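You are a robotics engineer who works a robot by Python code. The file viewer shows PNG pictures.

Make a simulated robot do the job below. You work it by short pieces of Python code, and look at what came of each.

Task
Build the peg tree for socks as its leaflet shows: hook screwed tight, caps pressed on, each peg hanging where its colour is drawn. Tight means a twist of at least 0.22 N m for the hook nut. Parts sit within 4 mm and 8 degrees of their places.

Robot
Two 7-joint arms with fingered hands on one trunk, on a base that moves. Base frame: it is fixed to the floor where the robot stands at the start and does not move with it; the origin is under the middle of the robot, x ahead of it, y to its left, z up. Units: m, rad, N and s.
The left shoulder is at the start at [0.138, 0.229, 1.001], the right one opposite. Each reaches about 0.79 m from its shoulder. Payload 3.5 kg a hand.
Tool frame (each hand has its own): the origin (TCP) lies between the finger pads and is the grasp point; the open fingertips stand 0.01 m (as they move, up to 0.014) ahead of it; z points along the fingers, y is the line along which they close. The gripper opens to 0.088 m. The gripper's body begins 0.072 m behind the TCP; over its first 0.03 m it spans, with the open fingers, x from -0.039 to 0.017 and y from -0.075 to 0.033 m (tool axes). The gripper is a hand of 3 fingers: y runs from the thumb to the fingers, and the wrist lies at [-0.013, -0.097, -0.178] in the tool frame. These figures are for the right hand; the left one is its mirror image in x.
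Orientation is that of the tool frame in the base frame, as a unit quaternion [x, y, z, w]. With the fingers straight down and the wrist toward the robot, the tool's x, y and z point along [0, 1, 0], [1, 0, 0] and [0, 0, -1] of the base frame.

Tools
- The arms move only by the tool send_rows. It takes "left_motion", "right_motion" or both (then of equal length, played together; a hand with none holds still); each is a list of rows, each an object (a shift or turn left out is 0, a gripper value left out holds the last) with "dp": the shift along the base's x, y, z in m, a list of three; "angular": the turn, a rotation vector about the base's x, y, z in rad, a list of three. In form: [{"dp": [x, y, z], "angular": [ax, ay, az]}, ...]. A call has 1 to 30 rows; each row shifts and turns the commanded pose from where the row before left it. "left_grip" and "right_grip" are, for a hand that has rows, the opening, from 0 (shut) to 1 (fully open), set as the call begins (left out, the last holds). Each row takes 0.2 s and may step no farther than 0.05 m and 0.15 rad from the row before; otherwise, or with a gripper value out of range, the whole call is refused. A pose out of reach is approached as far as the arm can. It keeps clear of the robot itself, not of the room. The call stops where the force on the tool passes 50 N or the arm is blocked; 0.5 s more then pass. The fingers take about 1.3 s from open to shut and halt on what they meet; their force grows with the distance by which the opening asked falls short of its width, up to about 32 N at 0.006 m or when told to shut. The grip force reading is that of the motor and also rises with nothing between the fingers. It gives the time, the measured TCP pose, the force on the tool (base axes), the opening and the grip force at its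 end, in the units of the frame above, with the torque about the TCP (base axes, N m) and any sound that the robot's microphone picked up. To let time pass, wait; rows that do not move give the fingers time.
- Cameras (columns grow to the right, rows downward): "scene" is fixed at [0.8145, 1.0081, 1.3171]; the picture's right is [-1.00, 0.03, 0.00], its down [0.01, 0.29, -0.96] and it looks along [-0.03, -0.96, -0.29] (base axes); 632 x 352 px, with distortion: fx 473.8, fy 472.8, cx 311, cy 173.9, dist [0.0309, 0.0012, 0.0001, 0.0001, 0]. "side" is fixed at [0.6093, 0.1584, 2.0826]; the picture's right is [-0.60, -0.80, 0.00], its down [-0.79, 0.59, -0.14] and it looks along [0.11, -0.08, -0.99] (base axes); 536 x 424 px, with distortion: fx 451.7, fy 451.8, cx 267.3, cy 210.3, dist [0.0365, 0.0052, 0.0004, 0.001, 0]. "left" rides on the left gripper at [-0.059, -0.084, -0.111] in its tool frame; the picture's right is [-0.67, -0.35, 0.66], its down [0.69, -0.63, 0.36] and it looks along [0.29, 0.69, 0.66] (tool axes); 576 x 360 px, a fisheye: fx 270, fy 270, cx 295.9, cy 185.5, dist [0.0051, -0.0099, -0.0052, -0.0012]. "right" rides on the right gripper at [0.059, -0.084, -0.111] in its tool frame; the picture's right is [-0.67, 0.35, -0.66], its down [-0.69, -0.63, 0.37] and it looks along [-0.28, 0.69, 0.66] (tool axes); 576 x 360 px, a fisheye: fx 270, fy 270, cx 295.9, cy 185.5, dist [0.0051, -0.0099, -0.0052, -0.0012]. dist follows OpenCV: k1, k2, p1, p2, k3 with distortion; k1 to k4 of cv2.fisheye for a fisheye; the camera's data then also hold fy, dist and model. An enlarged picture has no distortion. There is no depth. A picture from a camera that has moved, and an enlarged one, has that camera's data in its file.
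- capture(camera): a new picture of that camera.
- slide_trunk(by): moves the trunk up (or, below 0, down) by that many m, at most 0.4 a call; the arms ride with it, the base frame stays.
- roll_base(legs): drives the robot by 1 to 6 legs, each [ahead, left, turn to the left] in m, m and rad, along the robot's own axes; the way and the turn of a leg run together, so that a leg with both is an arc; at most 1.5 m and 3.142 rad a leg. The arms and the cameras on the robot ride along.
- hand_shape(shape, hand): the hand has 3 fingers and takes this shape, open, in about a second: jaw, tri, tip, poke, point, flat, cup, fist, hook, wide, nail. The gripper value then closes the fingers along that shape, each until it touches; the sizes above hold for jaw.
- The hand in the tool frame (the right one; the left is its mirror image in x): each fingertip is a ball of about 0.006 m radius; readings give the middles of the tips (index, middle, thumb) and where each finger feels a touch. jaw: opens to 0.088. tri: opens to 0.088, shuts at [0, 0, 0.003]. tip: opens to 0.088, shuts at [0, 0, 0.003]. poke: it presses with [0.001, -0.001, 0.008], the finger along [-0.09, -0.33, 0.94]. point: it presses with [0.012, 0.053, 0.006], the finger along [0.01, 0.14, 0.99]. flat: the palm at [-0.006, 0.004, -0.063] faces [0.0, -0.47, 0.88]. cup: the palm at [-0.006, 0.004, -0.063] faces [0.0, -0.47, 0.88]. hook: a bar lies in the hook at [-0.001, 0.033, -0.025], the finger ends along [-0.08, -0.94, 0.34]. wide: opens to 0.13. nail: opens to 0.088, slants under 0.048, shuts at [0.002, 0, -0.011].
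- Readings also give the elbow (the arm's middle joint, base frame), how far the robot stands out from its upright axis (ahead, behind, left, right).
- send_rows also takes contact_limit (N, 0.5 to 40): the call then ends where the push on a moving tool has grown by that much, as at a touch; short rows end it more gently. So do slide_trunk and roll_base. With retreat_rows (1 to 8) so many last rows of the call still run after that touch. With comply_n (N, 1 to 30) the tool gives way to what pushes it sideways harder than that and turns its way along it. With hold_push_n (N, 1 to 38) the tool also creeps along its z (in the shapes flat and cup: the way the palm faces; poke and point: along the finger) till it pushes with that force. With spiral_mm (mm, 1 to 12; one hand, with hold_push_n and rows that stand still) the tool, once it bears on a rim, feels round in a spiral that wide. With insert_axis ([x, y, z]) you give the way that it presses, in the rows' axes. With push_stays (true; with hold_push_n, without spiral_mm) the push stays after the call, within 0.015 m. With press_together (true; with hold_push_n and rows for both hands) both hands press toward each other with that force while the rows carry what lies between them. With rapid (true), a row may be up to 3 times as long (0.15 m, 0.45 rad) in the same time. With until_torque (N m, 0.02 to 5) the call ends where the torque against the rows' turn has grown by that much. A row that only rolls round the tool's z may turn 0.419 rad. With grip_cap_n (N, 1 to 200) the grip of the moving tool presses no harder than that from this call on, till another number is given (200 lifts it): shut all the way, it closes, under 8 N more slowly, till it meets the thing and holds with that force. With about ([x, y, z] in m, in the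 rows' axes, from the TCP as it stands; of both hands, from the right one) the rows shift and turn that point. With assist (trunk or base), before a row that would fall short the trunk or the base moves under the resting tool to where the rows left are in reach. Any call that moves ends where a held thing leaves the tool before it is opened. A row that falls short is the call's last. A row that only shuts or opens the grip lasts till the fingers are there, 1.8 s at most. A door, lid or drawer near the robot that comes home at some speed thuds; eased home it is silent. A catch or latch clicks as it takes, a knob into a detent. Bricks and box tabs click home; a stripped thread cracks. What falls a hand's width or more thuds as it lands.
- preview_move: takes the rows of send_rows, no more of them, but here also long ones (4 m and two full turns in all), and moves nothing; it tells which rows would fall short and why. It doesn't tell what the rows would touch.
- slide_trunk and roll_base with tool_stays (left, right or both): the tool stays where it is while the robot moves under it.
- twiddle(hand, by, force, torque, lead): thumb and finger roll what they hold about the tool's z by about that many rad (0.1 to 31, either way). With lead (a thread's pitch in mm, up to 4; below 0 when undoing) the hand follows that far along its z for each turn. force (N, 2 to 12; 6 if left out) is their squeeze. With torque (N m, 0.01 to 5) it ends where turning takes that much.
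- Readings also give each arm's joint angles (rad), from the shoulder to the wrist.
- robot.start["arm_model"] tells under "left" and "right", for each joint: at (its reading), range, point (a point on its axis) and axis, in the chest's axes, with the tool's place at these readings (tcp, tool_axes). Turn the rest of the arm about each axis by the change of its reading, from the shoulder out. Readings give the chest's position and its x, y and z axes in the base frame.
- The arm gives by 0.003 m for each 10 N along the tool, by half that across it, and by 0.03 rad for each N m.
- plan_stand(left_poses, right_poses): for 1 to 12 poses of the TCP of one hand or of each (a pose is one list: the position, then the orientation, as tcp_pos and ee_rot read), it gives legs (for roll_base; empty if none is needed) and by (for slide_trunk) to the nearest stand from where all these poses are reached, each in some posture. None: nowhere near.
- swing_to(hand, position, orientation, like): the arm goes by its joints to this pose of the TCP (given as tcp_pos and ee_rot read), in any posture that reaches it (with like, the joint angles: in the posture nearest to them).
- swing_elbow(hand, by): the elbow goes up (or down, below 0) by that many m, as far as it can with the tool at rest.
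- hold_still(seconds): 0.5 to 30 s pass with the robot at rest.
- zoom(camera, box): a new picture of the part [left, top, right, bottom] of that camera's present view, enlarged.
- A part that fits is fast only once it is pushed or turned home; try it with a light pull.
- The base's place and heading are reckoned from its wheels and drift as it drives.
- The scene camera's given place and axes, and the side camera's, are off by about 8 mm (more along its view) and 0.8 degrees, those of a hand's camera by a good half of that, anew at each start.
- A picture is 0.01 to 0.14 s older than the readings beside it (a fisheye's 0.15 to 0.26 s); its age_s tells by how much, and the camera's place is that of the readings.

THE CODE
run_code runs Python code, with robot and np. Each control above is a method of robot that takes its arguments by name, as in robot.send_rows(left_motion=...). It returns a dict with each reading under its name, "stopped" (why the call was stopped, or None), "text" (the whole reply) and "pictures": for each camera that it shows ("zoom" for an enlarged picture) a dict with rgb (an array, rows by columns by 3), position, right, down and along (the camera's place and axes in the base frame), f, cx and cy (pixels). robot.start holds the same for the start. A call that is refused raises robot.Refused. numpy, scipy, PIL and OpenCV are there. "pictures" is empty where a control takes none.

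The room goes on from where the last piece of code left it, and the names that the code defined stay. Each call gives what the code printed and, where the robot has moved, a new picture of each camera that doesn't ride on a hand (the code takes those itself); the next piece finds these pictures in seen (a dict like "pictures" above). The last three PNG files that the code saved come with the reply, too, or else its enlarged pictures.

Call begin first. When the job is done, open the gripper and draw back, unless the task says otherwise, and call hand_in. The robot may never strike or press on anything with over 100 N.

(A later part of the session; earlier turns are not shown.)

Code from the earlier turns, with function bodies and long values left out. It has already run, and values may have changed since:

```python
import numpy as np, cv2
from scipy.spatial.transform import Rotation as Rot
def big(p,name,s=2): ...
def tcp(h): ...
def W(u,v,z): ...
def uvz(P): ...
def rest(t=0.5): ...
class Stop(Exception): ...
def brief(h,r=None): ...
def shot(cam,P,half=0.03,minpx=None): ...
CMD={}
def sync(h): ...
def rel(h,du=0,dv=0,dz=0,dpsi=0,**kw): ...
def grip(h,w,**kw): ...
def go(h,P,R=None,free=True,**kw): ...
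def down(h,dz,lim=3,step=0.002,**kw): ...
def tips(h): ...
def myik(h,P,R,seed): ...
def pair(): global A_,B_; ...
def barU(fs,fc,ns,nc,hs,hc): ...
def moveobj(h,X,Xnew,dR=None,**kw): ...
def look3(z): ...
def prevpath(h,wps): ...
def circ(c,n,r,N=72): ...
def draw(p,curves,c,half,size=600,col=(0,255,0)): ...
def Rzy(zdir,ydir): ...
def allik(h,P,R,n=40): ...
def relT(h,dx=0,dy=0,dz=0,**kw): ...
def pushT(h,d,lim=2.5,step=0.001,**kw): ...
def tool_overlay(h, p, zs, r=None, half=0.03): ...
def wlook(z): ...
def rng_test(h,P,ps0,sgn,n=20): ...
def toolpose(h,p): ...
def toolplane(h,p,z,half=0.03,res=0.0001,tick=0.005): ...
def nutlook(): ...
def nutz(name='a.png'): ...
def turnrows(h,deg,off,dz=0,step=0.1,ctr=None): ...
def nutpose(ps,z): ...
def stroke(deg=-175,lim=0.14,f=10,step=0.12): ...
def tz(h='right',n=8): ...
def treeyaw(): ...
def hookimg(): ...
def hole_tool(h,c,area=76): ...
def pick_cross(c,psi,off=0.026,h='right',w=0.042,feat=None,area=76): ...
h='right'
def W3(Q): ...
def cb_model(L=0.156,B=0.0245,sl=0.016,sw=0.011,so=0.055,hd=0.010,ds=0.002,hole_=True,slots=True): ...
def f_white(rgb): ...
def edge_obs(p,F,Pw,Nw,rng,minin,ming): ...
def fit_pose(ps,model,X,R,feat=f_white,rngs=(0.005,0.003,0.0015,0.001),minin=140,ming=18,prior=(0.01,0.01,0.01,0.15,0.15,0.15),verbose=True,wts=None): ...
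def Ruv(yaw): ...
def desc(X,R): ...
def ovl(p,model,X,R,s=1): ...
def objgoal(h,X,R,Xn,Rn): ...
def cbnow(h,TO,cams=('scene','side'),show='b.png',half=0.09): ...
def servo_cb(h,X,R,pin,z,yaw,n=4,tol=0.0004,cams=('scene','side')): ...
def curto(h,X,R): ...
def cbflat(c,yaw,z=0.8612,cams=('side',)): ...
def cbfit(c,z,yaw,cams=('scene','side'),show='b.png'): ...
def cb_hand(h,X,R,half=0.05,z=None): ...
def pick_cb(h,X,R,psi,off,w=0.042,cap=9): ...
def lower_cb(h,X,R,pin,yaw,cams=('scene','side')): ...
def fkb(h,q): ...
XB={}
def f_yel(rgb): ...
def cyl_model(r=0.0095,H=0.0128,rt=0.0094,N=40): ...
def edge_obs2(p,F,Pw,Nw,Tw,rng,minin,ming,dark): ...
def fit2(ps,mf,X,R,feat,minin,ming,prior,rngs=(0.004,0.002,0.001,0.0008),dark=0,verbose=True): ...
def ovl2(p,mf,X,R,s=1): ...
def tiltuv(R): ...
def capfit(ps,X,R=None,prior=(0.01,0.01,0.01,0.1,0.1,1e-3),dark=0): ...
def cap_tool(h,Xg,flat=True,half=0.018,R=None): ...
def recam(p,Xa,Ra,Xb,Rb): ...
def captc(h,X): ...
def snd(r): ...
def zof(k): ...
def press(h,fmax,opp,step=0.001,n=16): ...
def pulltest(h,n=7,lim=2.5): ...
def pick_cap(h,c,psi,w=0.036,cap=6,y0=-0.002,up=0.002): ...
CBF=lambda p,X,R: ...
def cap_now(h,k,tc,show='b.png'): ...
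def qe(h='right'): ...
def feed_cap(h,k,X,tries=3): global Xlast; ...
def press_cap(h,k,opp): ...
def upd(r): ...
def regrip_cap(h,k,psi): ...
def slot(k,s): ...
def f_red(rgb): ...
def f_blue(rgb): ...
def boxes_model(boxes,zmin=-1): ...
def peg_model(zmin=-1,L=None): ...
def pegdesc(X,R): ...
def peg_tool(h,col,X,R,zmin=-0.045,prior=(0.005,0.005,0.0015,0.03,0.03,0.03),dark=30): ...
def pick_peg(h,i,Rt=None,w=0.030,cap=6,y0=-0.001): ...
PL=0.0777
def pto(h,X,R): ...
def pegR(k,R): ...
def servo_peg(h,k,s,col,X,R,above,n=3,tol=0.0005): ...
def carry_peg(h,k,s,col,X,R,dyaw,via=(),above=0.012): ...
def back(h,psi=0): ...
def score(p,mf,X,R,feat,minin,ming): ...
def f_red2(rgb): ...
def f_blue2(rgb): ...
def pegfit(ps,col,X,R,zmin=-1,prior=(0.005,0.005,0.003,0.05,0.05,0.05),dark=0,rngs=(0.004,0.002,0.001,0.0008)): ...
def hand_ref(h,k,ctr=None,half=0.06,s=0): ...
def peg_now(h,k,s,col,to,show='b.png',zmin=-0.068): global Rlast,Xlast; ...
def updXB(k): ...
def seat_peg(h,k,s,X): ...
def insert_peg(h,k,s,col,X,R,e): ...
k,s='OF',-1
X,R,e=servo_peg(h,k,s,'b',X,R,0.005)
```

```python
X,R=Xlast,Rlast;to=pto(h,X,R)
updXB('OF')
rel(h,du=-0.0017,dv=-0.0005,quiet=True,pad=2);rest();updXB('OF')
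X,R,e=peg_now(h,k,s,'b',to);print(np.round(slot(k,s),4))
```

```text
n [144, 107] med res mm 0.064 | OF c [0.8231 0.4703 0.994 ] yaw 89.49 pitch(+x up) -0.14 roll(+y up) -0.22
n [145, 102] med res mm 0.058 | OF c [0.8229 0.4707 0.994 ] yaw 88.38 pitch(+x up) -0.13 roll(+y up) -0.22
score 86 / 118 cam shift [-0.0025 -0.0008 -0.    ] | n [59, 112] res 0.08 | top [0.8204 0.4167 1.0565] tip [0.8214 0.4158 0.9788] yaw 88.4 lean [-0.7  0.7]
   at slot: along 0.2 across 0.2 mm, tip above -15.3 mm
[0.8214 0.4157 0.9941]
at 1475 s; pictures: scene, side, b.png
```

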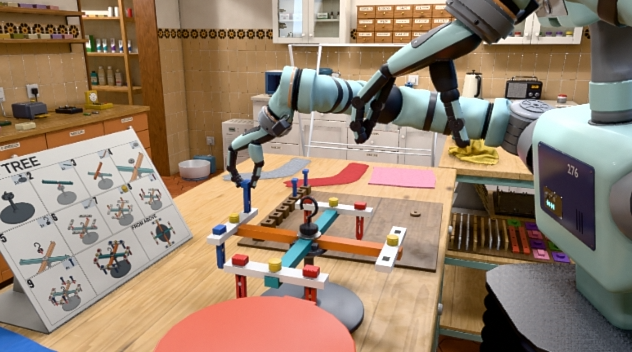

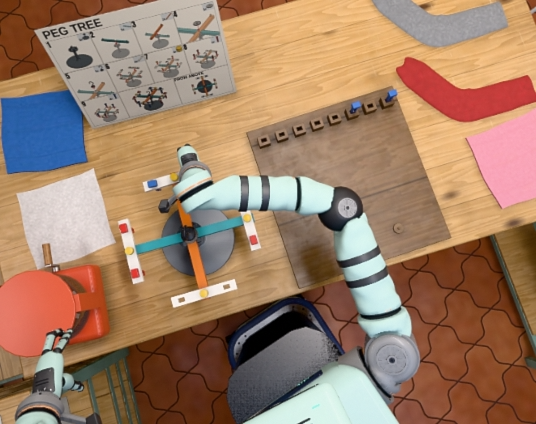

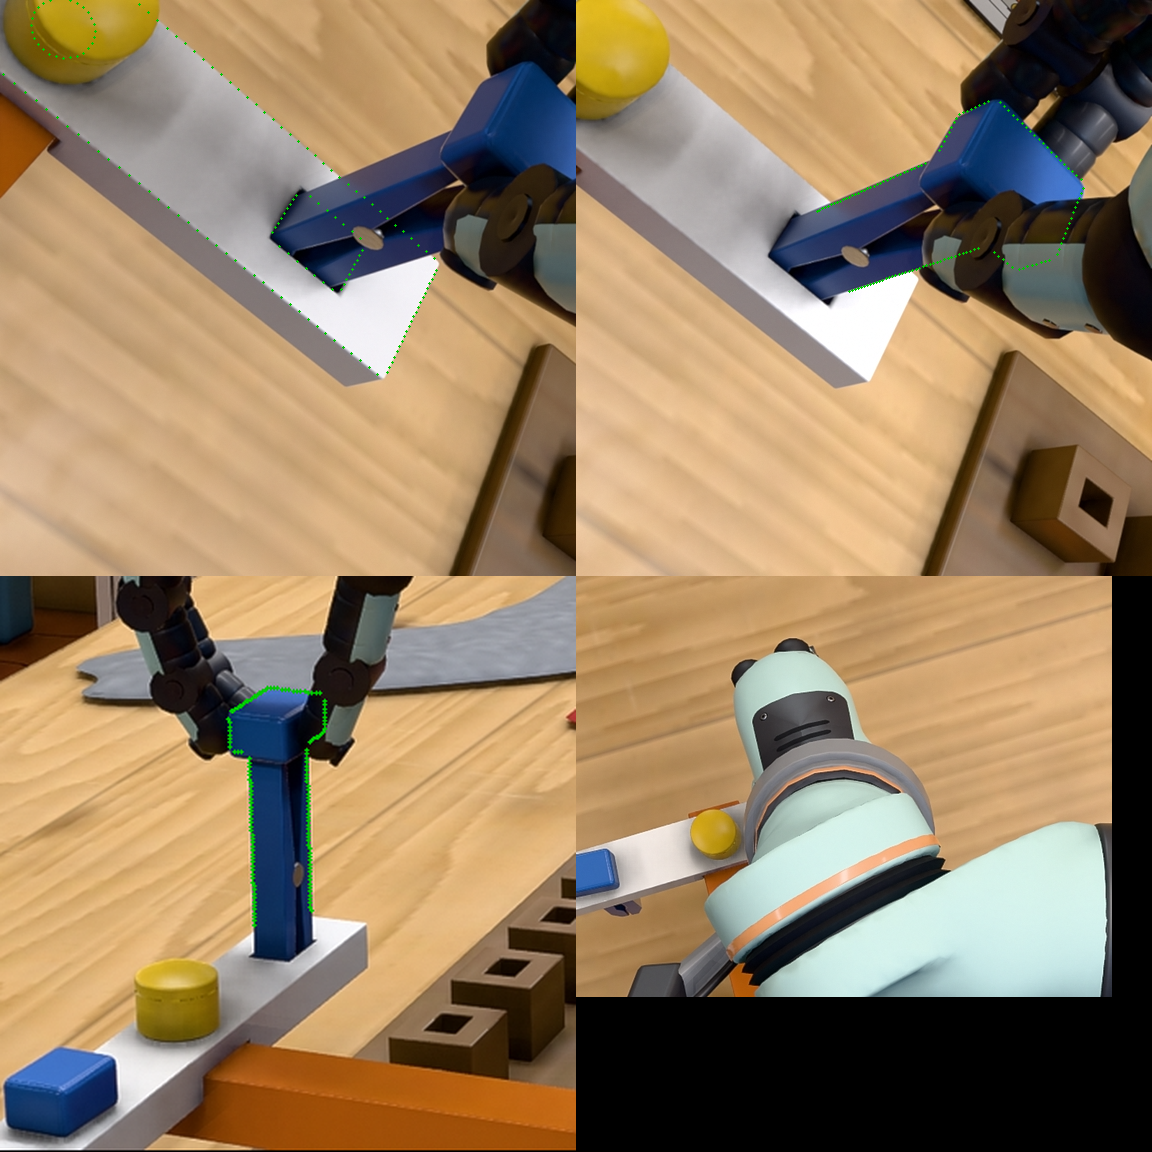

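```python
seat_peg(h,k,s,X)
grip(h,0.028,quiet=True);rest();rel(h,dz=0.02,step=0.005,quiet=True);rel(h,dz=0.04,quiet=True);rest()
big(shot('scene',XB[k][0]-W(0,0,0.02),0.09),'c.png',2)
back(h);rest()
sync('left');go('left',W(0.50,0.79,1.25),CMD['left'][1],quiet=True);rest();brief('left')
updXB('OF');updXB('ON')
X,R=pick_peg(h,5);qe()
```

```text
right uvz [0.821  0.4177 1.0097] psi -2.15 tilt 1.31 F [-0.2  0.9 -0.2] T [-0.02 -0.01 -0.01] w 0.011 gf 6.1 stop: None
   ok
   [SOUND] ['heard: pop']
right uvz [0.8214 0.418  1.0034] psi -2.15 tilt 1.31 F [-0.2 -0.5  0.3] T [ 0.01 -0.02  0.01] w 0.0111 gf 6.0 stop: None
   stop
remaining 1.7 mm
   [SOUND] ['heard: snap']
left uvz [0.5002 0.7924 1.2509] psi 0.00 tilt 0.41 F [-0.  -0.5  0.3] T [ 0.   -0.01 -0.02] w 0.0863 gf 0.0 stop: None
n [135, 193] med res mm 0.010 | OF c [0.8228 0.4707 0.994 ] yaw 87.69 pitch(+x up) -0.12 roll(+y up) -0.19
n [250, 262] med res mm 0.097 | ON c [0.5356 0.4857 0.9943] yaw 87.54 pitch(+x up) -0.10 roll(+y up) -0.06
n [90] res 0.02 | top [ 0.8769 -0.0379  0.9266] tip [ 0.875  -0.0364  0.8489] yaw 90.4 lean [ 1.4 -1.1]
   in tool [-0.0002 -0.0017  0.0231]
n [89] res 0.02 | top [ 0.8772 -0.039   0.9271] tip [ 0.875  -0.0374  0.8495] yaw 90.4 lean [ 1.6 -1.2]
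   in tool [ 0.0006 -0.0008  0.0006]
   err [ 0.0002  0.0001 -0.0023] tcp [ 0.8795 -0.0385  0.9265]
   tips [[0.0067, 0.013, 0.0024], [-0.0071, 0.0128, 0.0027], [-0.0002, -0.0114, 0.0029]] touch [[0.007, 0.0085, 0.003], [-0.0065, 0.0091, 0.0029], [-0.0001, -0.0076, 0.0029]] w 0.0119 gf 6.2
right uvz [ 0.8784 -0.0373  0.925 ] psi 0.07 tilt 0.26 F [ 0.3  0.8 -0.2] T [-0.02  0.03 -0.03] w 0.0119 gf 6.2 stop: None
right uvz [ 0.8789 -0.0361  0.9585] psi 0.07 tilt 0.26 F [-0.1  0.3  0.4] T [ 0.   -0.04  0.  ] w 0.0121 gf 5.8 stop: None
n [80] res 0.07 | top [ 0.8794 -0.0375  0.9602] tip [ 0.8771 -0.0366  0.8825] yaw 91.5 lean [ 1.7 -0.6]
   in tool [-0.0001  0.0005 -0.0003]
q [ 1.07  1.48 -0.86  1.22  1.73 -1.11  0.61] elbow [ 0.494 -0.091  1.14 ]
at 1507 s; pictures: scene, side, c.png, a.png
```

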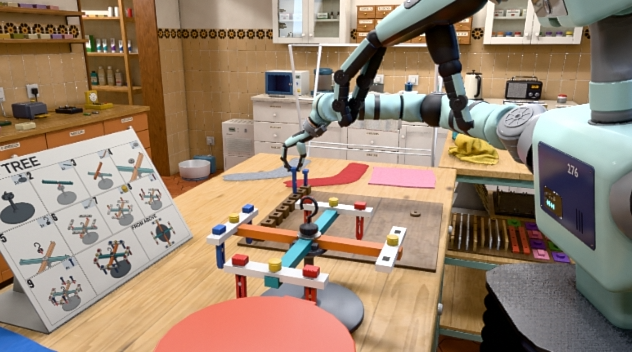

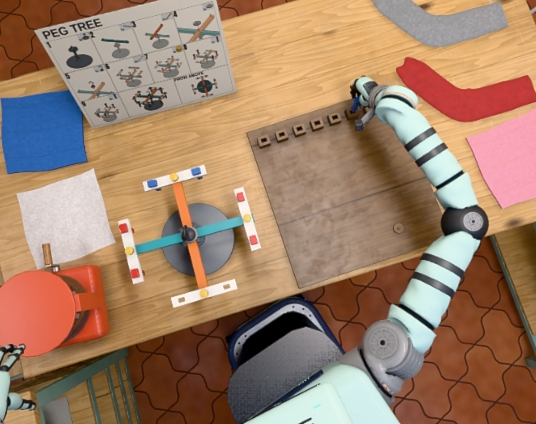

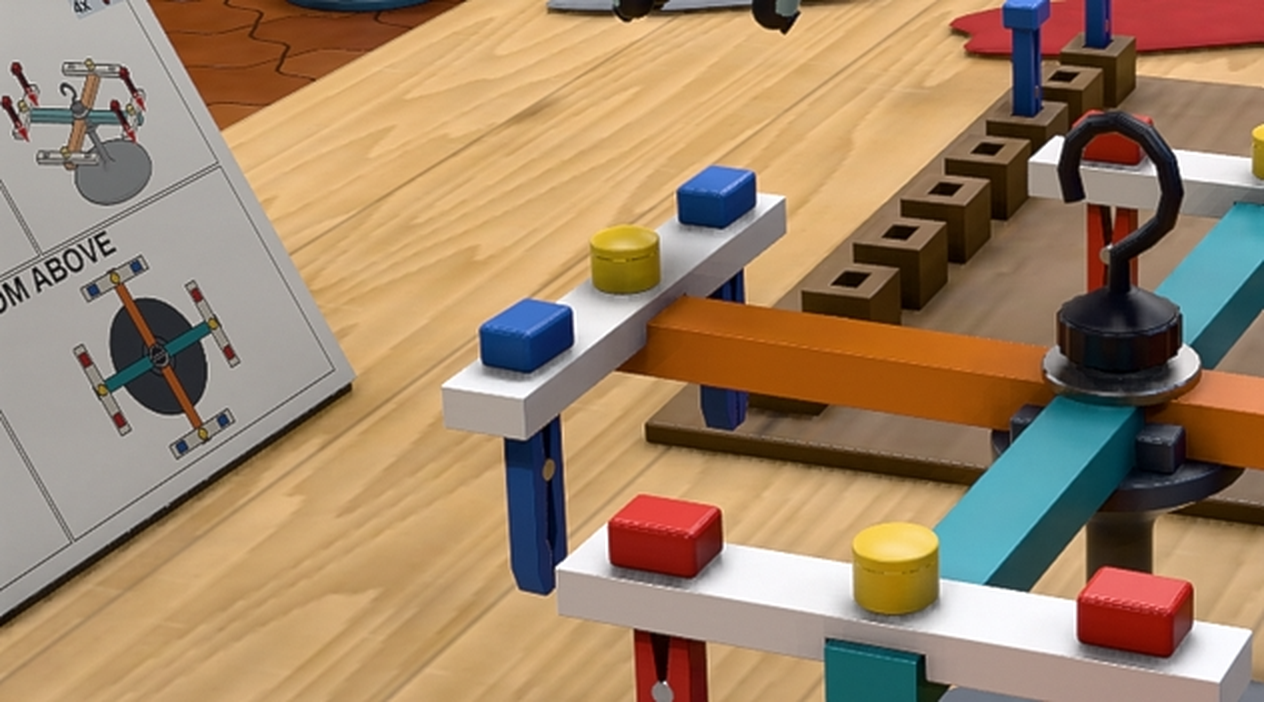

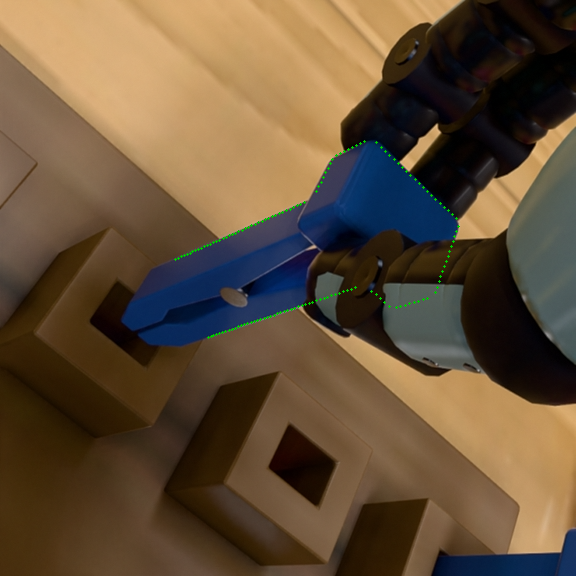

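```python
def seat_peg(h,k,s,X):
    sl=slot(k,s);off=uvz(X)-uvz(tcp(h))
    for i in range(4):
        rem=uvz(tcp(h))[2]+off[2]-(sl[2]+0.010)
        if rem<0.0058: break
        r=down(h,rem-0.0045,1.8,0.002,quiet=True)
        rest();brief(h);print('   stop' if r['stopped'] else '   ok')
    rem=uvz(tcp(h))[2]+off[2]-(sl[2]+0.010);print('remaining %.1f mm'%(rem*1e3))
    if rem>0.007: raise Stop('peg not down')
k,s='ON',1
X,R,e=carry_peg(h,k,s,'b',X,R,0,via=[(0.57,0.36,1.105)])
X,R,e=servo_peg(h,k,s,'b',X,R,0.005)
```

```text
[0.5375 0.5421 1.0822] -3.937694838040812
q [ 2.36  0.4  -1.48  1.72  2.25 -2.03  2.77] elbow [0.519 0.268 1.314]
score 102 / 116 cam shift [-0.     -0.0026 -0.    ] | n [106, 118] res 0.09 | top [0.5378 0.54   1.0823] tip [0.5394 0.5369 1.0046] yaw 87.6 lean [-1.2  2.3]
   at slot: along -3.8 across -1.6 mm, tip above 10.4 mm
score 88 / 116 cam shift [-0.0002 -0.001  -0.    ] | n [96, 133] res 0.18 | top [0.5369 0.5406 1.0763] tip [0.5369 0.5412 0.9986] yaw 87.0 lean [-0.  -0.4]
   at slot: along 0.5 across 1.0 mm, tip above 4.4 mm
score 89 / 116 cam shift [-0.0007 -0.0026 -0.    ] | n [96, 133] res 0.12 | top [0.5377 0.5401 1.0766] tip [0.5379 0.5408 0.9989] yaw 86.4 lean [-0.2 -0.5]
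   at slot: along 0.1 across 0.1 mm, tip above 4.6 mm
at 1524 s; pictures: scene, side, b.png
```

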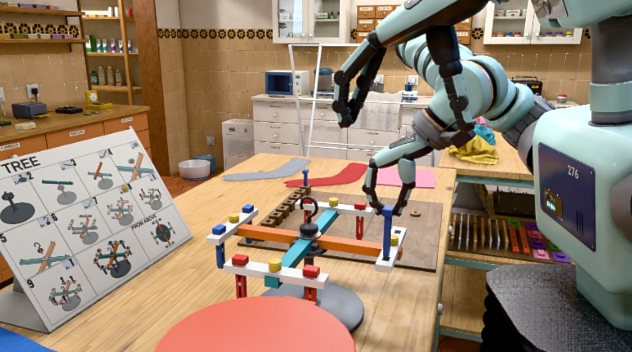

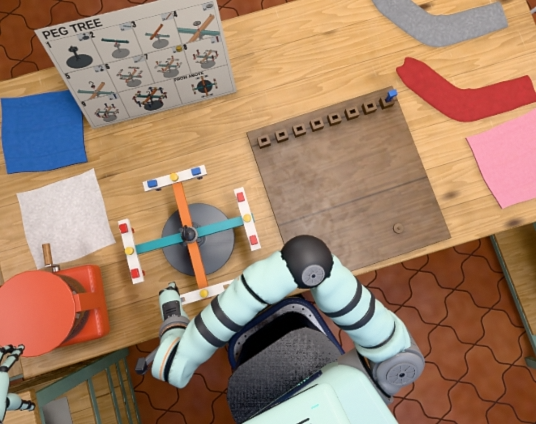

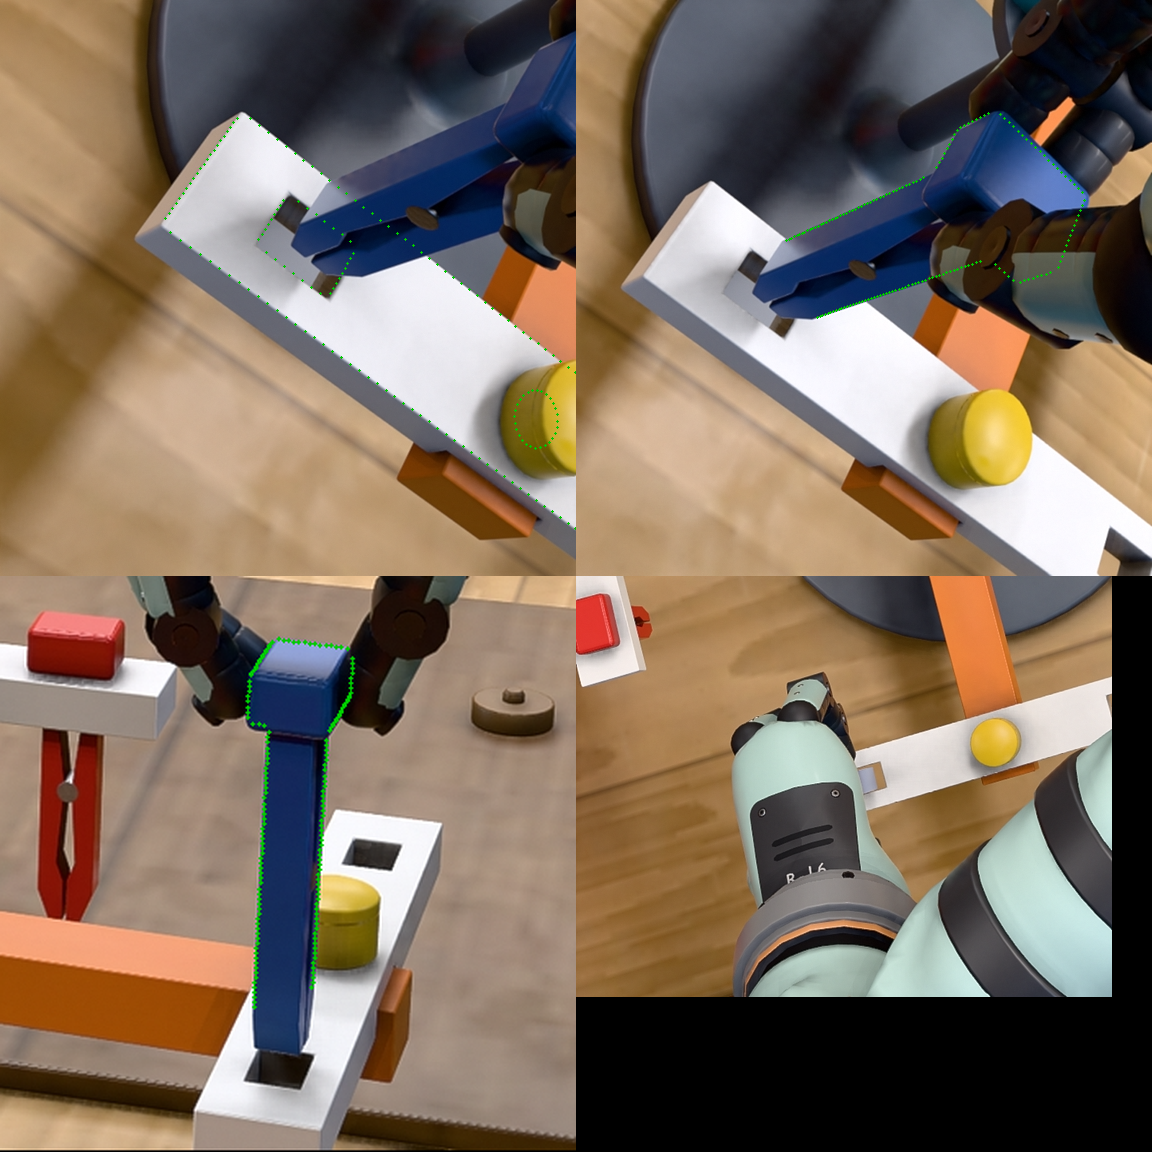

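```python
insert_peg(h,k,s,'b',X,R,e);qe()
```

```text
right uvz [0.5392 0.5419 1.071 ] psi -3.88 tilt 1.23 F [ 0.1 -0.5 -0.7] T [ 0.03  0.02 -0.02] w 0.0111 gf 6.0 stop: stopped in row 9 (right hand): the force on the tool changed by as much as was asked; the commanded pose now lies on the row's line, as far along as the tool got
   >> right_touch: [[0.0068, 0.008, 0.0031], [-0.0075, 0.009, 0.0028], [-0.0004, -0.007, 0.0026]] | stopped in row 9 (right hand): the force on the tool changed by as much as was asked; the commanded pose now lies on the row's line, as far along as the tool got
score 79 / 116 cam shift [-0.0018 -0.0016 -0.    ] | n [99, 133] res 0.09 | top [0.5382 0.5403 1.0714] tip [0.5367 0.5415 0.9937] yaw 86.4 lean [ 1.1 -0.9]
   at slot: along 0.7 across 1.3 mm, tip above -0.5 mm
Traceback (most recent call last):
  File "code204", line 1, in <module>
    insert_peg(h,k,s,'b',X,R,e);qe()
    ~~~~~~~~~~^^^^^^^^^^^^^^^^^
  File "code192", line 14, in insert_peg
    if uvz(X+R.apply([0,0,-PL]))[2]-slot(k,s)[2]>-0.008 or abs(e[1])>0.0016 or abs(e[0])>0.002: raise Stop('not in the slot')
                                                                                                ^^^^^^^^^^^^^^^^^^^^^^^^^^^^^
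Stop: not in the slot
at 1527 s; pictures: scene, side, b.png
```

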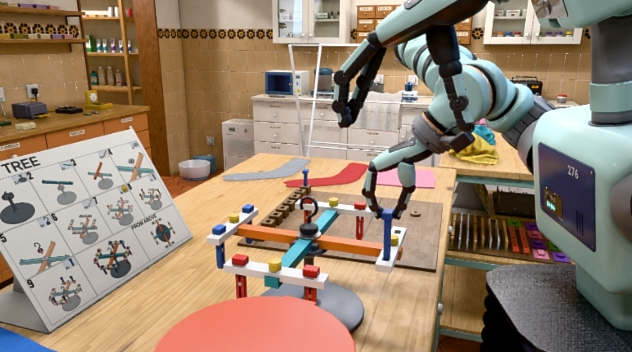

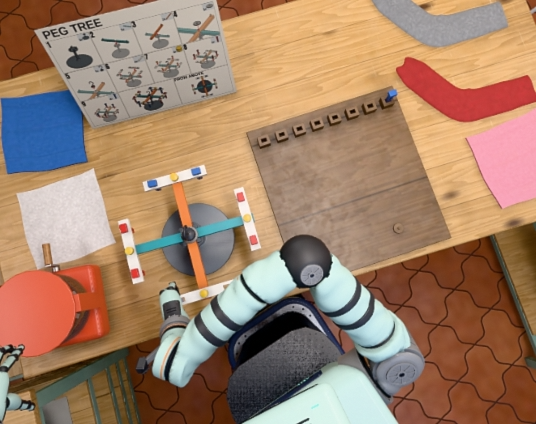

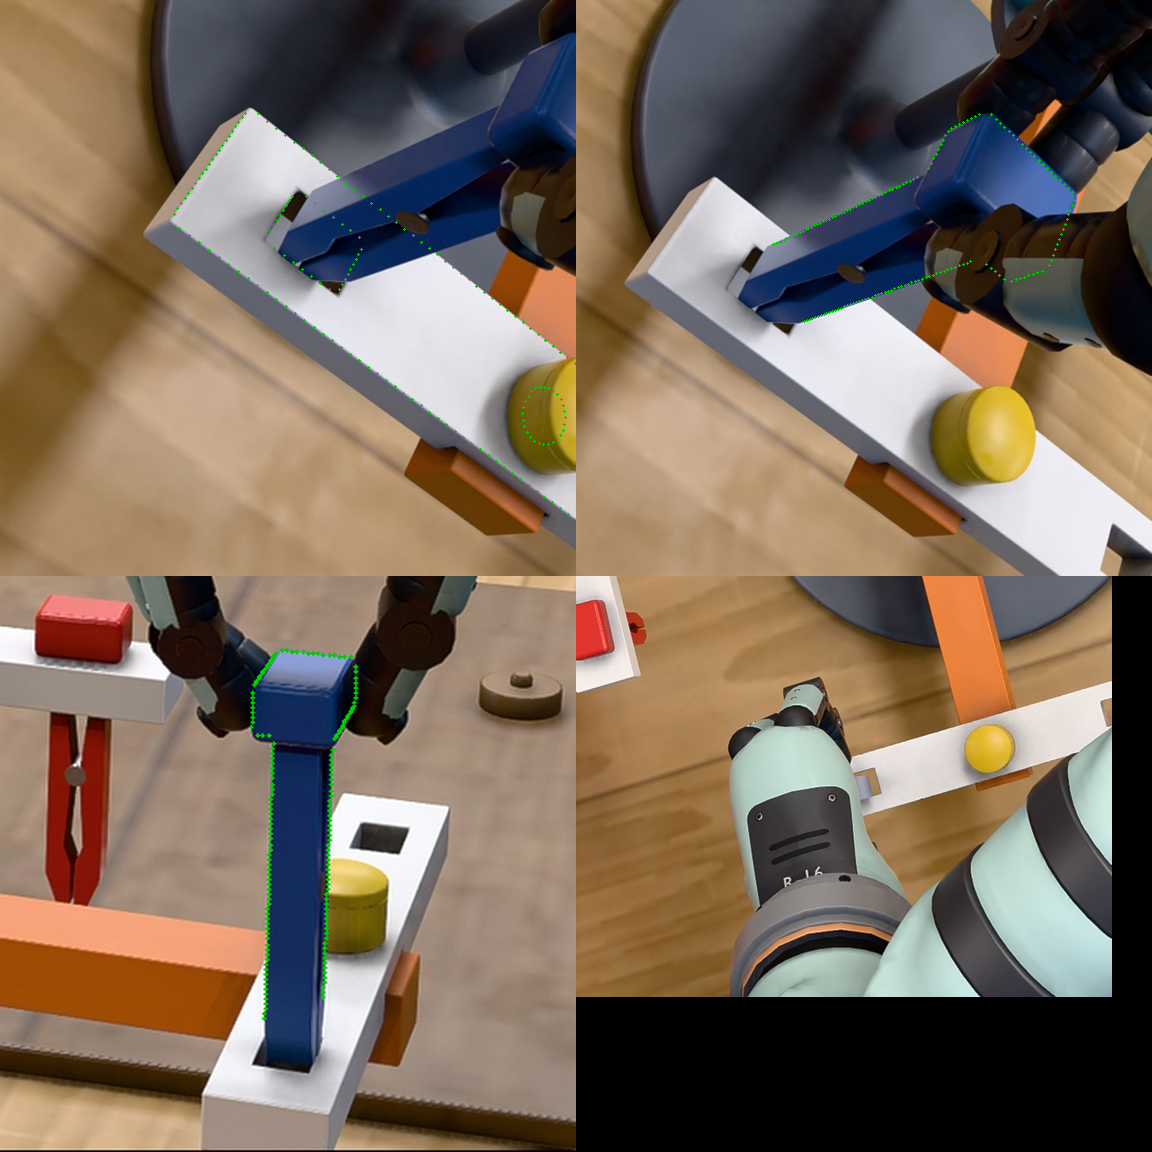

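```python
X,R=Xlast,Rlast;to=pto(h,X,R)
rel(h,dz=0.003,quiet=True,pad=1);rel(h,du=0.0011,quiet=True,pad=2);rest();updXB('ON')
X,R,e=peg_now(h,k,s,'b',to)
if abs(e[1])>0.0005: X,R,e=servo_peg(h,k,s,'b',X,R,0.0025)
```

```text
n [219, 143] med res mm 0.094 | ON c [0.5356 0.4858 0.9944] yaw 87.60 pitch(+x up) -0.07 roll(+y up) -0.04
score 84 / 116 cam shift [-0.0014 -0.0028 -0.    ] | n [32, 132] res 0.10 | top [0.5388 0.5401 1.0731] tip [0.5382 0.5355 0.9955] yaw 86.2 lean [0.5 3.4]
   at slot: along -5.3 across -0.5 mm, tip above 1.2 mm
score 91 / 116 cam shift [-0.001 -0.001 -0.   ] | n [29, 132] res 0.10 | top [0.5378 0.5413 1.0748] tip [0.538  0.5405 0.9971] yaw 87.2 lean [-0.1  0.6]
   at slot: along -0.3 across -0.1 mm, tip above 2.8 mm
at 1530 s; pictures: scene, side, b.png
```

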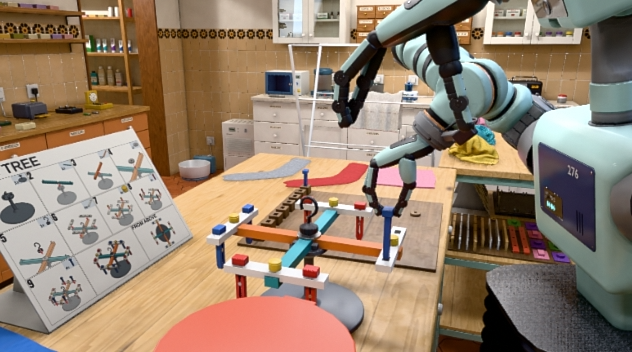

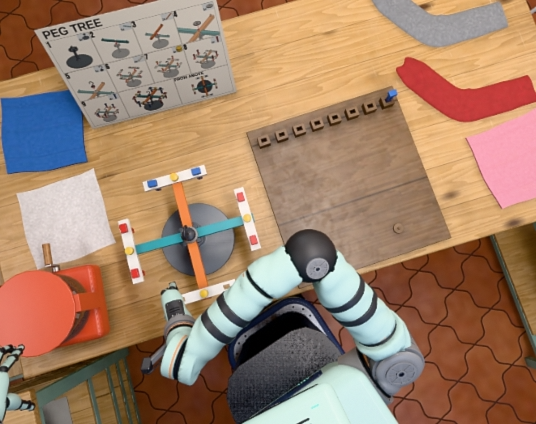

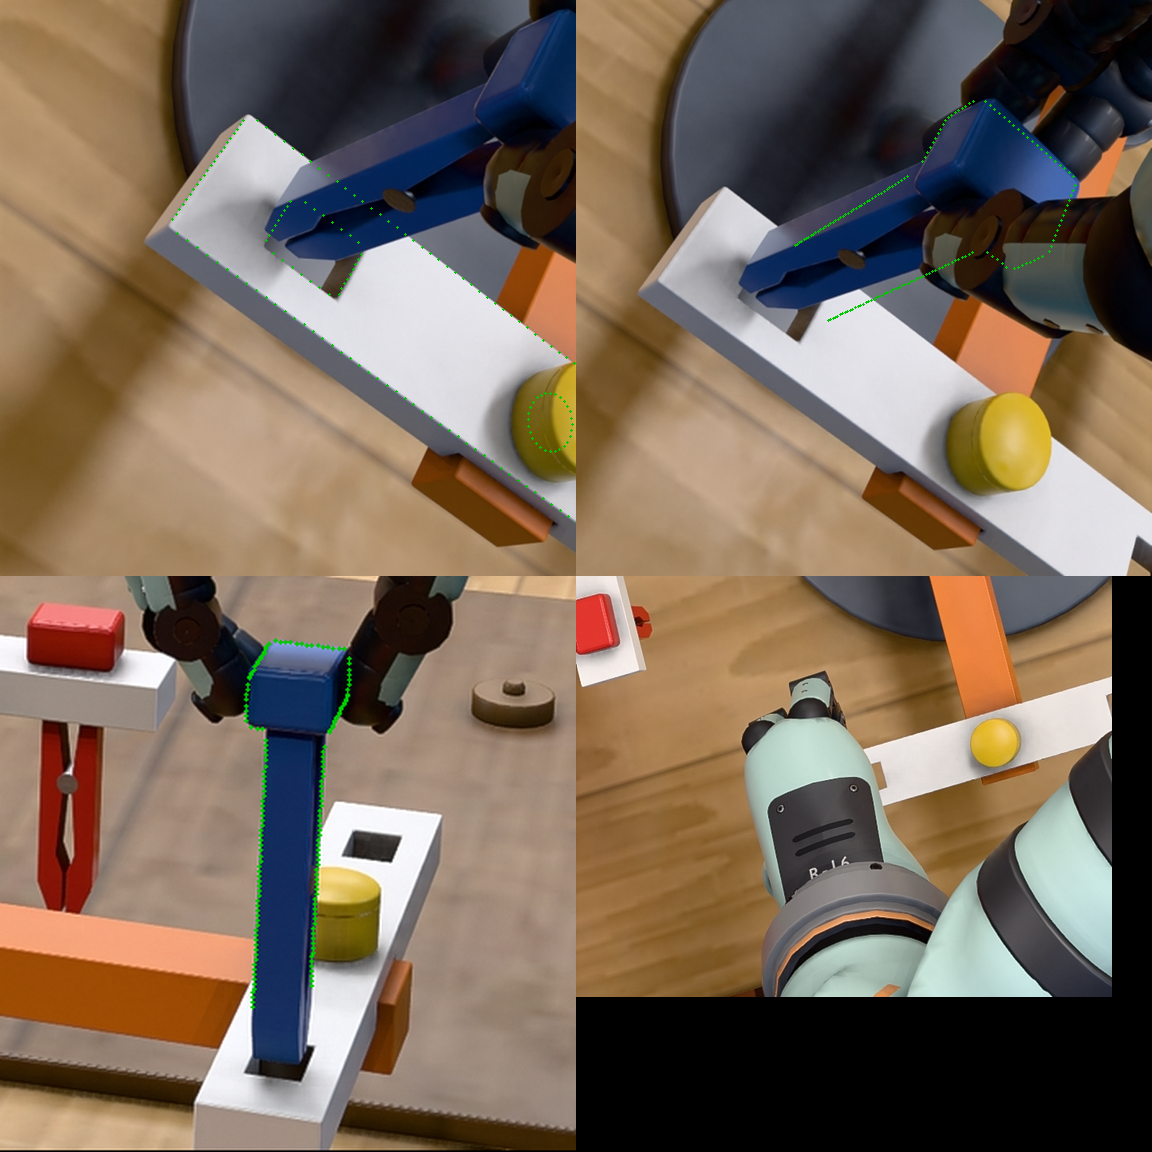

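```python
def pegfit(ps,col,X,R,zmin=-1,prior=(0.005,0.005,0.003,0.05,0.05,0.05),dark=0,rngs=(0.004,0.002,0.001,0.0008)):
    ft=f_red2 if col=='r' else f_blue2;M=peg_model(zmin);best=None
    for dx,dy in[(0,0),(0,.05),(0,-.05),(.05,0),(-.05,0),(0,.1),(0,-.1)]:
        Xa,Ra=fit2(ps,M,X,R*Rot.from_rotvec([dx,dy,0]),ft,110,35,prior,dark=dark,rngs=rngs,verbose=False)
        sc=[score(p,M,Xa,Ra,ft,110,35) for p in ps]
        if best is None or sum(sc)>sum(best[0]): best=(sc,Xa,Ra)
        if min(sc)>75: break
    print(best[0],pegdesc(*best[1:]));return best[1:]
X,R,e=peg_now(h,k,s,'b',pto(h,X,R),show=None)
X,R,e=servo_peg(h,k,s,'b',X,R,0.003)
```

```text
score 93 / 116 cam shift [-0.0011 -0.001  -0.    ] | [62, 125] top [0.5378 0.541  1.0755] tip [0.5374 0.5465 0.998 ] yaw 87.1 lean [ 0.3 -4.1]
   at slot: along 5.7 across 0.8 mm, tip above 3.7 mm
score 90 / 116 cam shift [-0.     -0.0012 -0.    ] | [84, 123] top [0.5378 0.5405 1.0746] tip [0.5376 0.5416 0.9969] yaw 87.6 lean [ 0.1 -0.8]
   at slot: along 0.8 across 0.3 mm, tip above 2.6 mm
at 1532 s; pictures: scene, side, b.png
```

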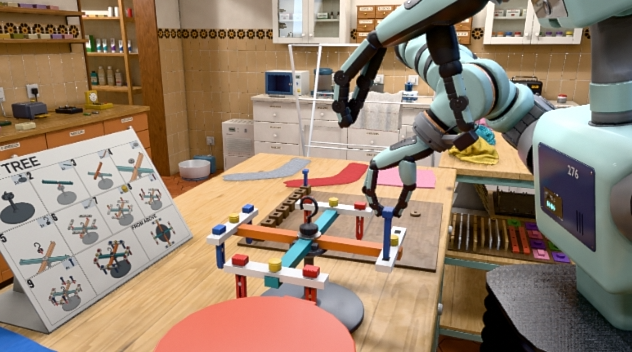

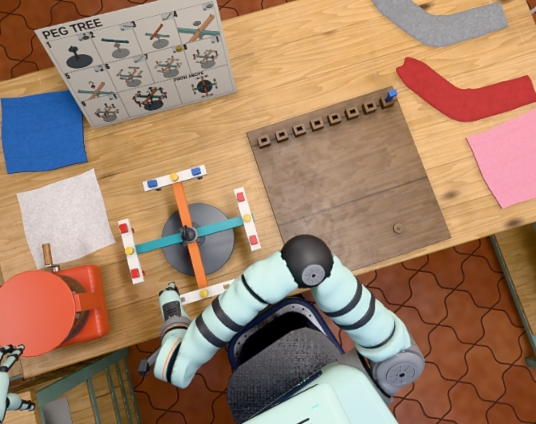

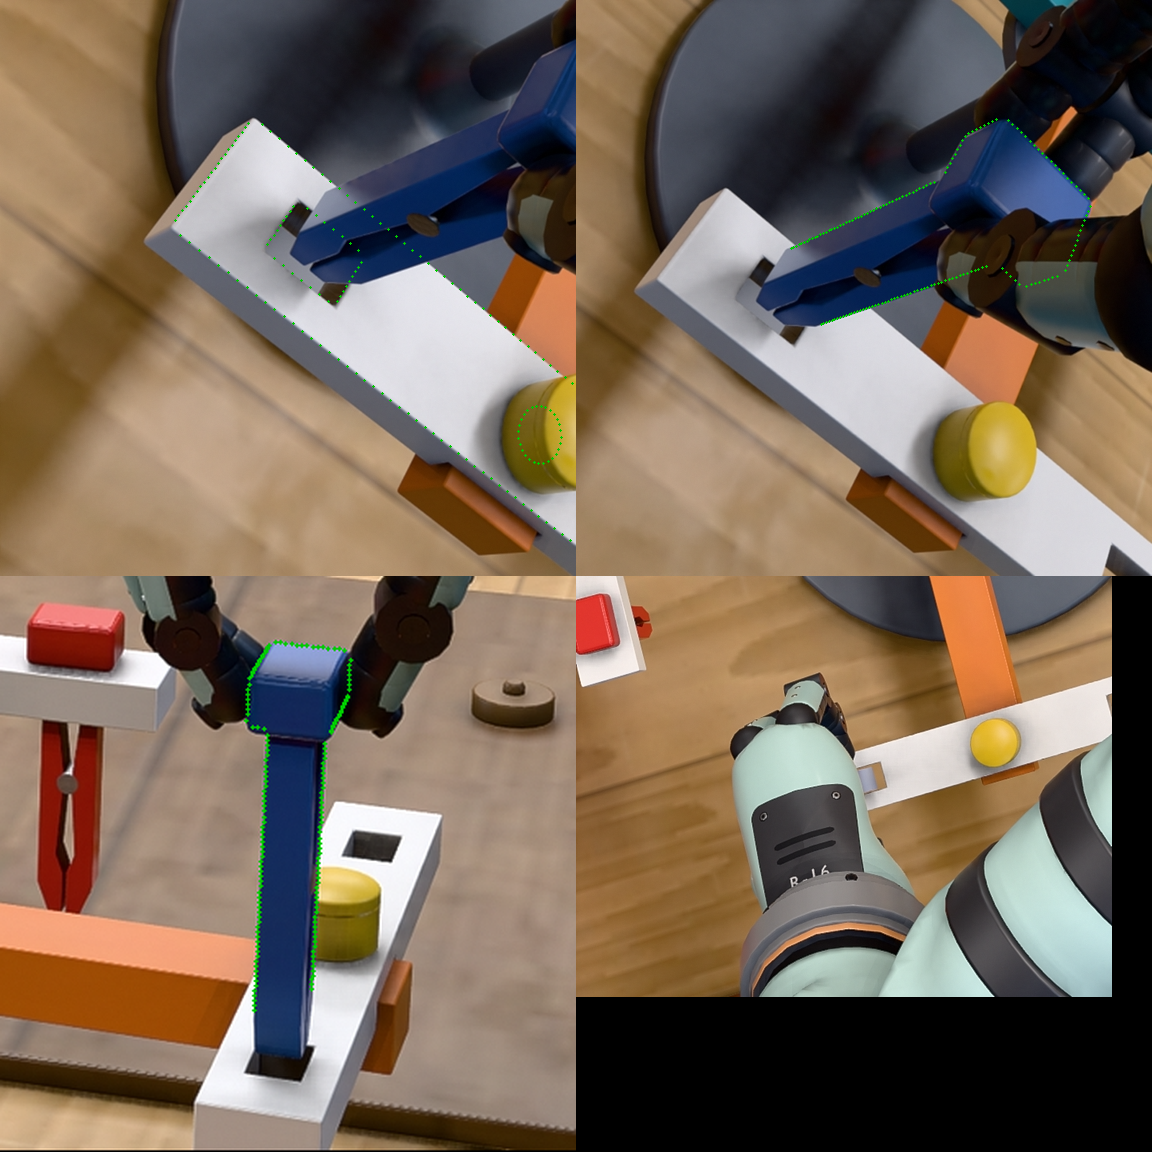

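```python
def creep_in(h,k,s,col,X,R,e):
    for i in range(6):
        ab=uvz(X+R.apply([0,0,-PL]))[2]-slot(k,s)[2]
        if ab<-0.002: break
        d=-XB[k][1].apply([e[0]*0.6,e[1]*0.8,0]);to=pto(h,X,R)
        dz=0 if abs(e[1])>0.0008 and ab<0.002 else (ab-0.001 if ab>0.003 else 0.0025)
        if ab<0.0003 and abs(e[1])>0.0008: dz=-0.002
        go(h,CMD[h][0]+d-W(0,0,dz),CMD[h][1],step=0.0007,contact_limit=1.5,quiet=True);rest()
        X,R,e=peg_now(h,k,s,col,to)
    return X,R,e
X,R,e=creep_in(h,k,s,'b',X,R,e)
```

```text
score 86 / 116 cam shift [-0.0017 -0.0018 -0.    ] | [79, 113] top [0.5378 0.5407 1.0719] tip [0.539  0.5405 0.9943] yaw 88.2 lean [-0.9  0.2]
   at slot: along -0.2 across -1.1 mm, tip above -0.1 mm
score 93 / 116 cam shift [-0.     -0.0021 -0.    ] | [76, 126] top [0.5371 0.5414 1.0736] tip [0.5399 0.5401 0.9959] yaw 87.9 lean [-2.1  0.9]
   at slot: along -0.6 across -2.0 mm, tip above 1.6 mm
score 87 / 116 cam shift [-0.0004 -0.0025 -0.    ] | [78, 119] top [0.5359 0.5418 1.0742] tip [0.5386 0.5408 0.9965] yaw 87.9 lean [-2.   0.7]
   at slot: along 0.1 across -0.7 mm, tip above 2.2 mm
score 84 / 116 cam shift [-0.0005 -0.0017  0.    ] | [85, 128] top [0.5359 0.5414 1.0717] tip [0.5383 0.5437 0.994 ] yaw 87.9 lean [-1.7 -1.7]
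   at slot: along 3.0 across -0.2 mm, tip above -0.3 mm
score 83 / 116 cam shift [-0.0014 -0.0026  0.    ] | [81, 125] top [0.5352 0.5395 1.0694] tip [0.5376 0.542  0.9918] yaw 87.8 lean [-1.7 -1.9]
   at slot: along 1.1 across 0.5 mm, tip above -2.5 mm
at 1540 s; pictures: scene, side, b.png
```

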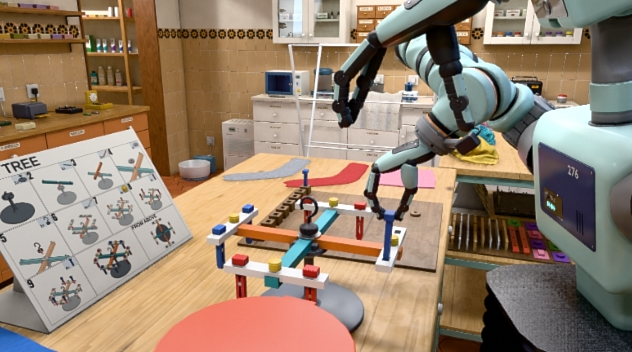

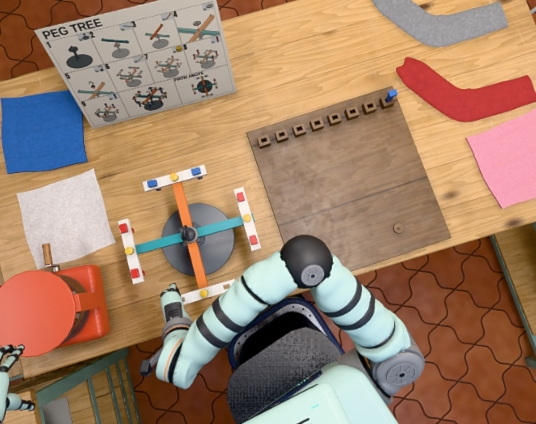

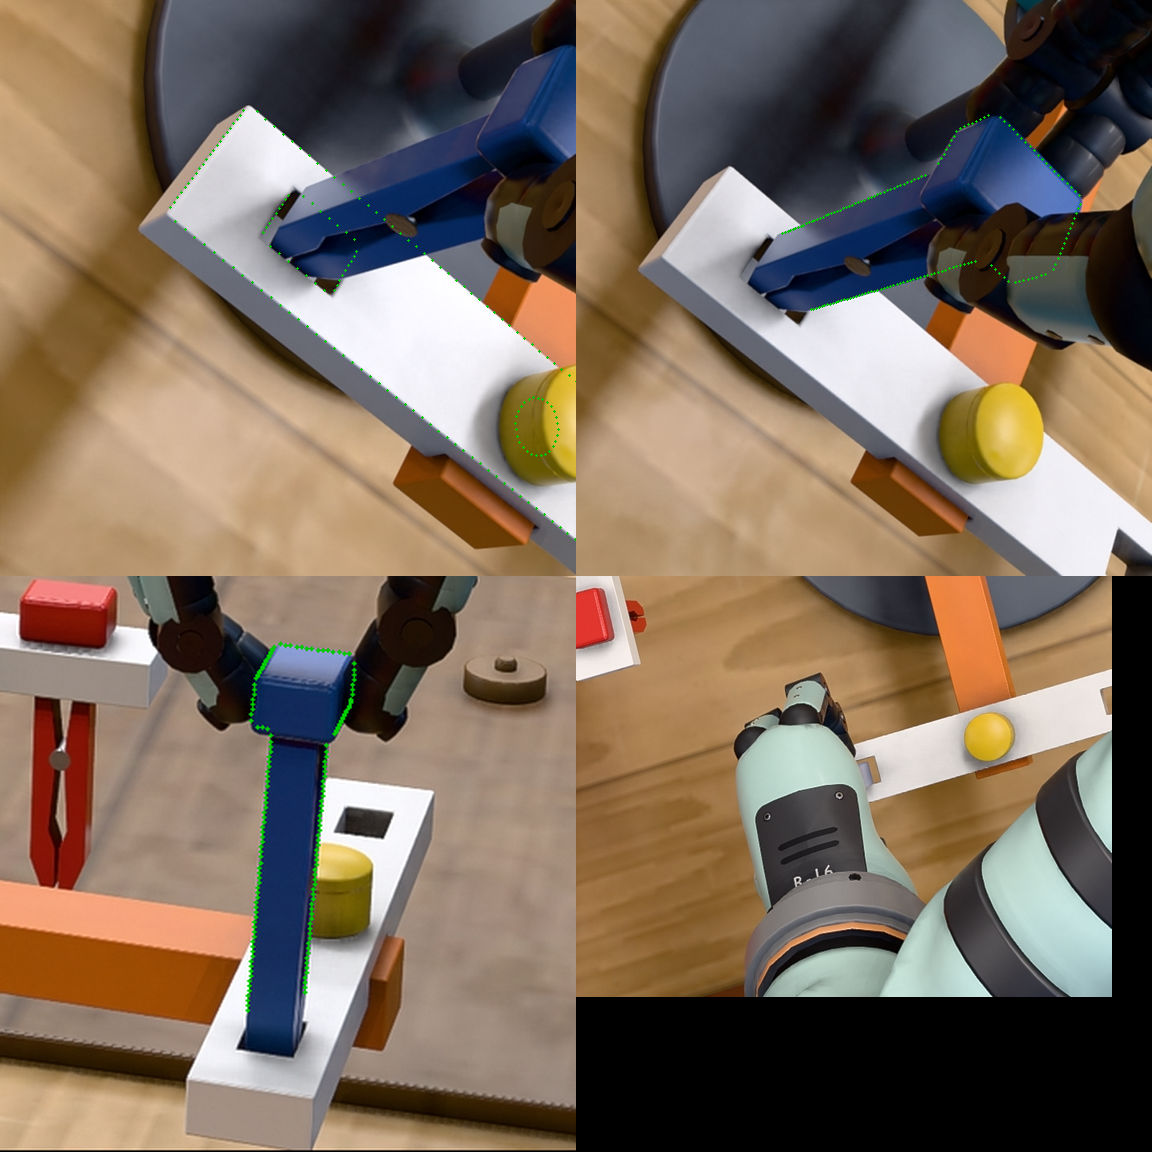

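```python
def feed_rest(h,k,s,col,X,R):
    sl=slot(k,s);to=pto(h,X,R);tgt=W(*sl)+W(0,0,0.0145)
    r=go(h,CMD[h][0]+0.3*(tgt-X),CMD[h][1],step=0.0015,contact_limit=1.8,quiet=True);rest();print('stop' if r['stopped'] else 'ok')
    X,R,e=peg_now(h,k,s,col,to)
    if r['stopped'] or abs(e[1])>0.0025 or abs(e[0])>0.003: raise Stop('check')
    off=X-tcp(h)
    r=go(h,CMD[h][0]+(tgt-X),CMD[h][1],step=0.002,contact_limit=1.8,quiet=True);rest();brief(h)
    rem=uvz(tcp(h)+off)[2]-sl[2]-0.010;print('stop' if r['stopped'] else 'ok','remaining %.1f'%(rem*1e3))
    if rem>0.007: raise Stop('peg not down')
    grip(h,0.028,quiet=True);rest();rel(h,dz=0.02,step=0.005,quiet=True);rel(h,dz=0.04,quiet=True);rest()
    big(shot('scene',XB[k][0]-W(0,0,0.02),0.09),'c.png',2)
feed_rest(h,k,s,'b',X,R)
```

```text
ok
score 79 / 116 cam shift [-0.0003 -0.0025 -0.    ] | [55, 87] top [0.5365 0.5395 1.0517] tip [0.539  0.5414 0.9741] yaw 87.8 lean [-1.8 -1.4]
   at slot: along 0.1 across -0.4 mm, tip above -20.3 mm
right uvz [0.5373 0.5426 1.0083] psi -2.07 tilt 1.42 F [-0.5 -0.5 -0.1] T [ 0.03 -0.01  0.01] w 0.0116 gf 6.5 stop: None
ok remaining 6.6
at 1553 s; pictures: scene, side, b.png, c.png
```

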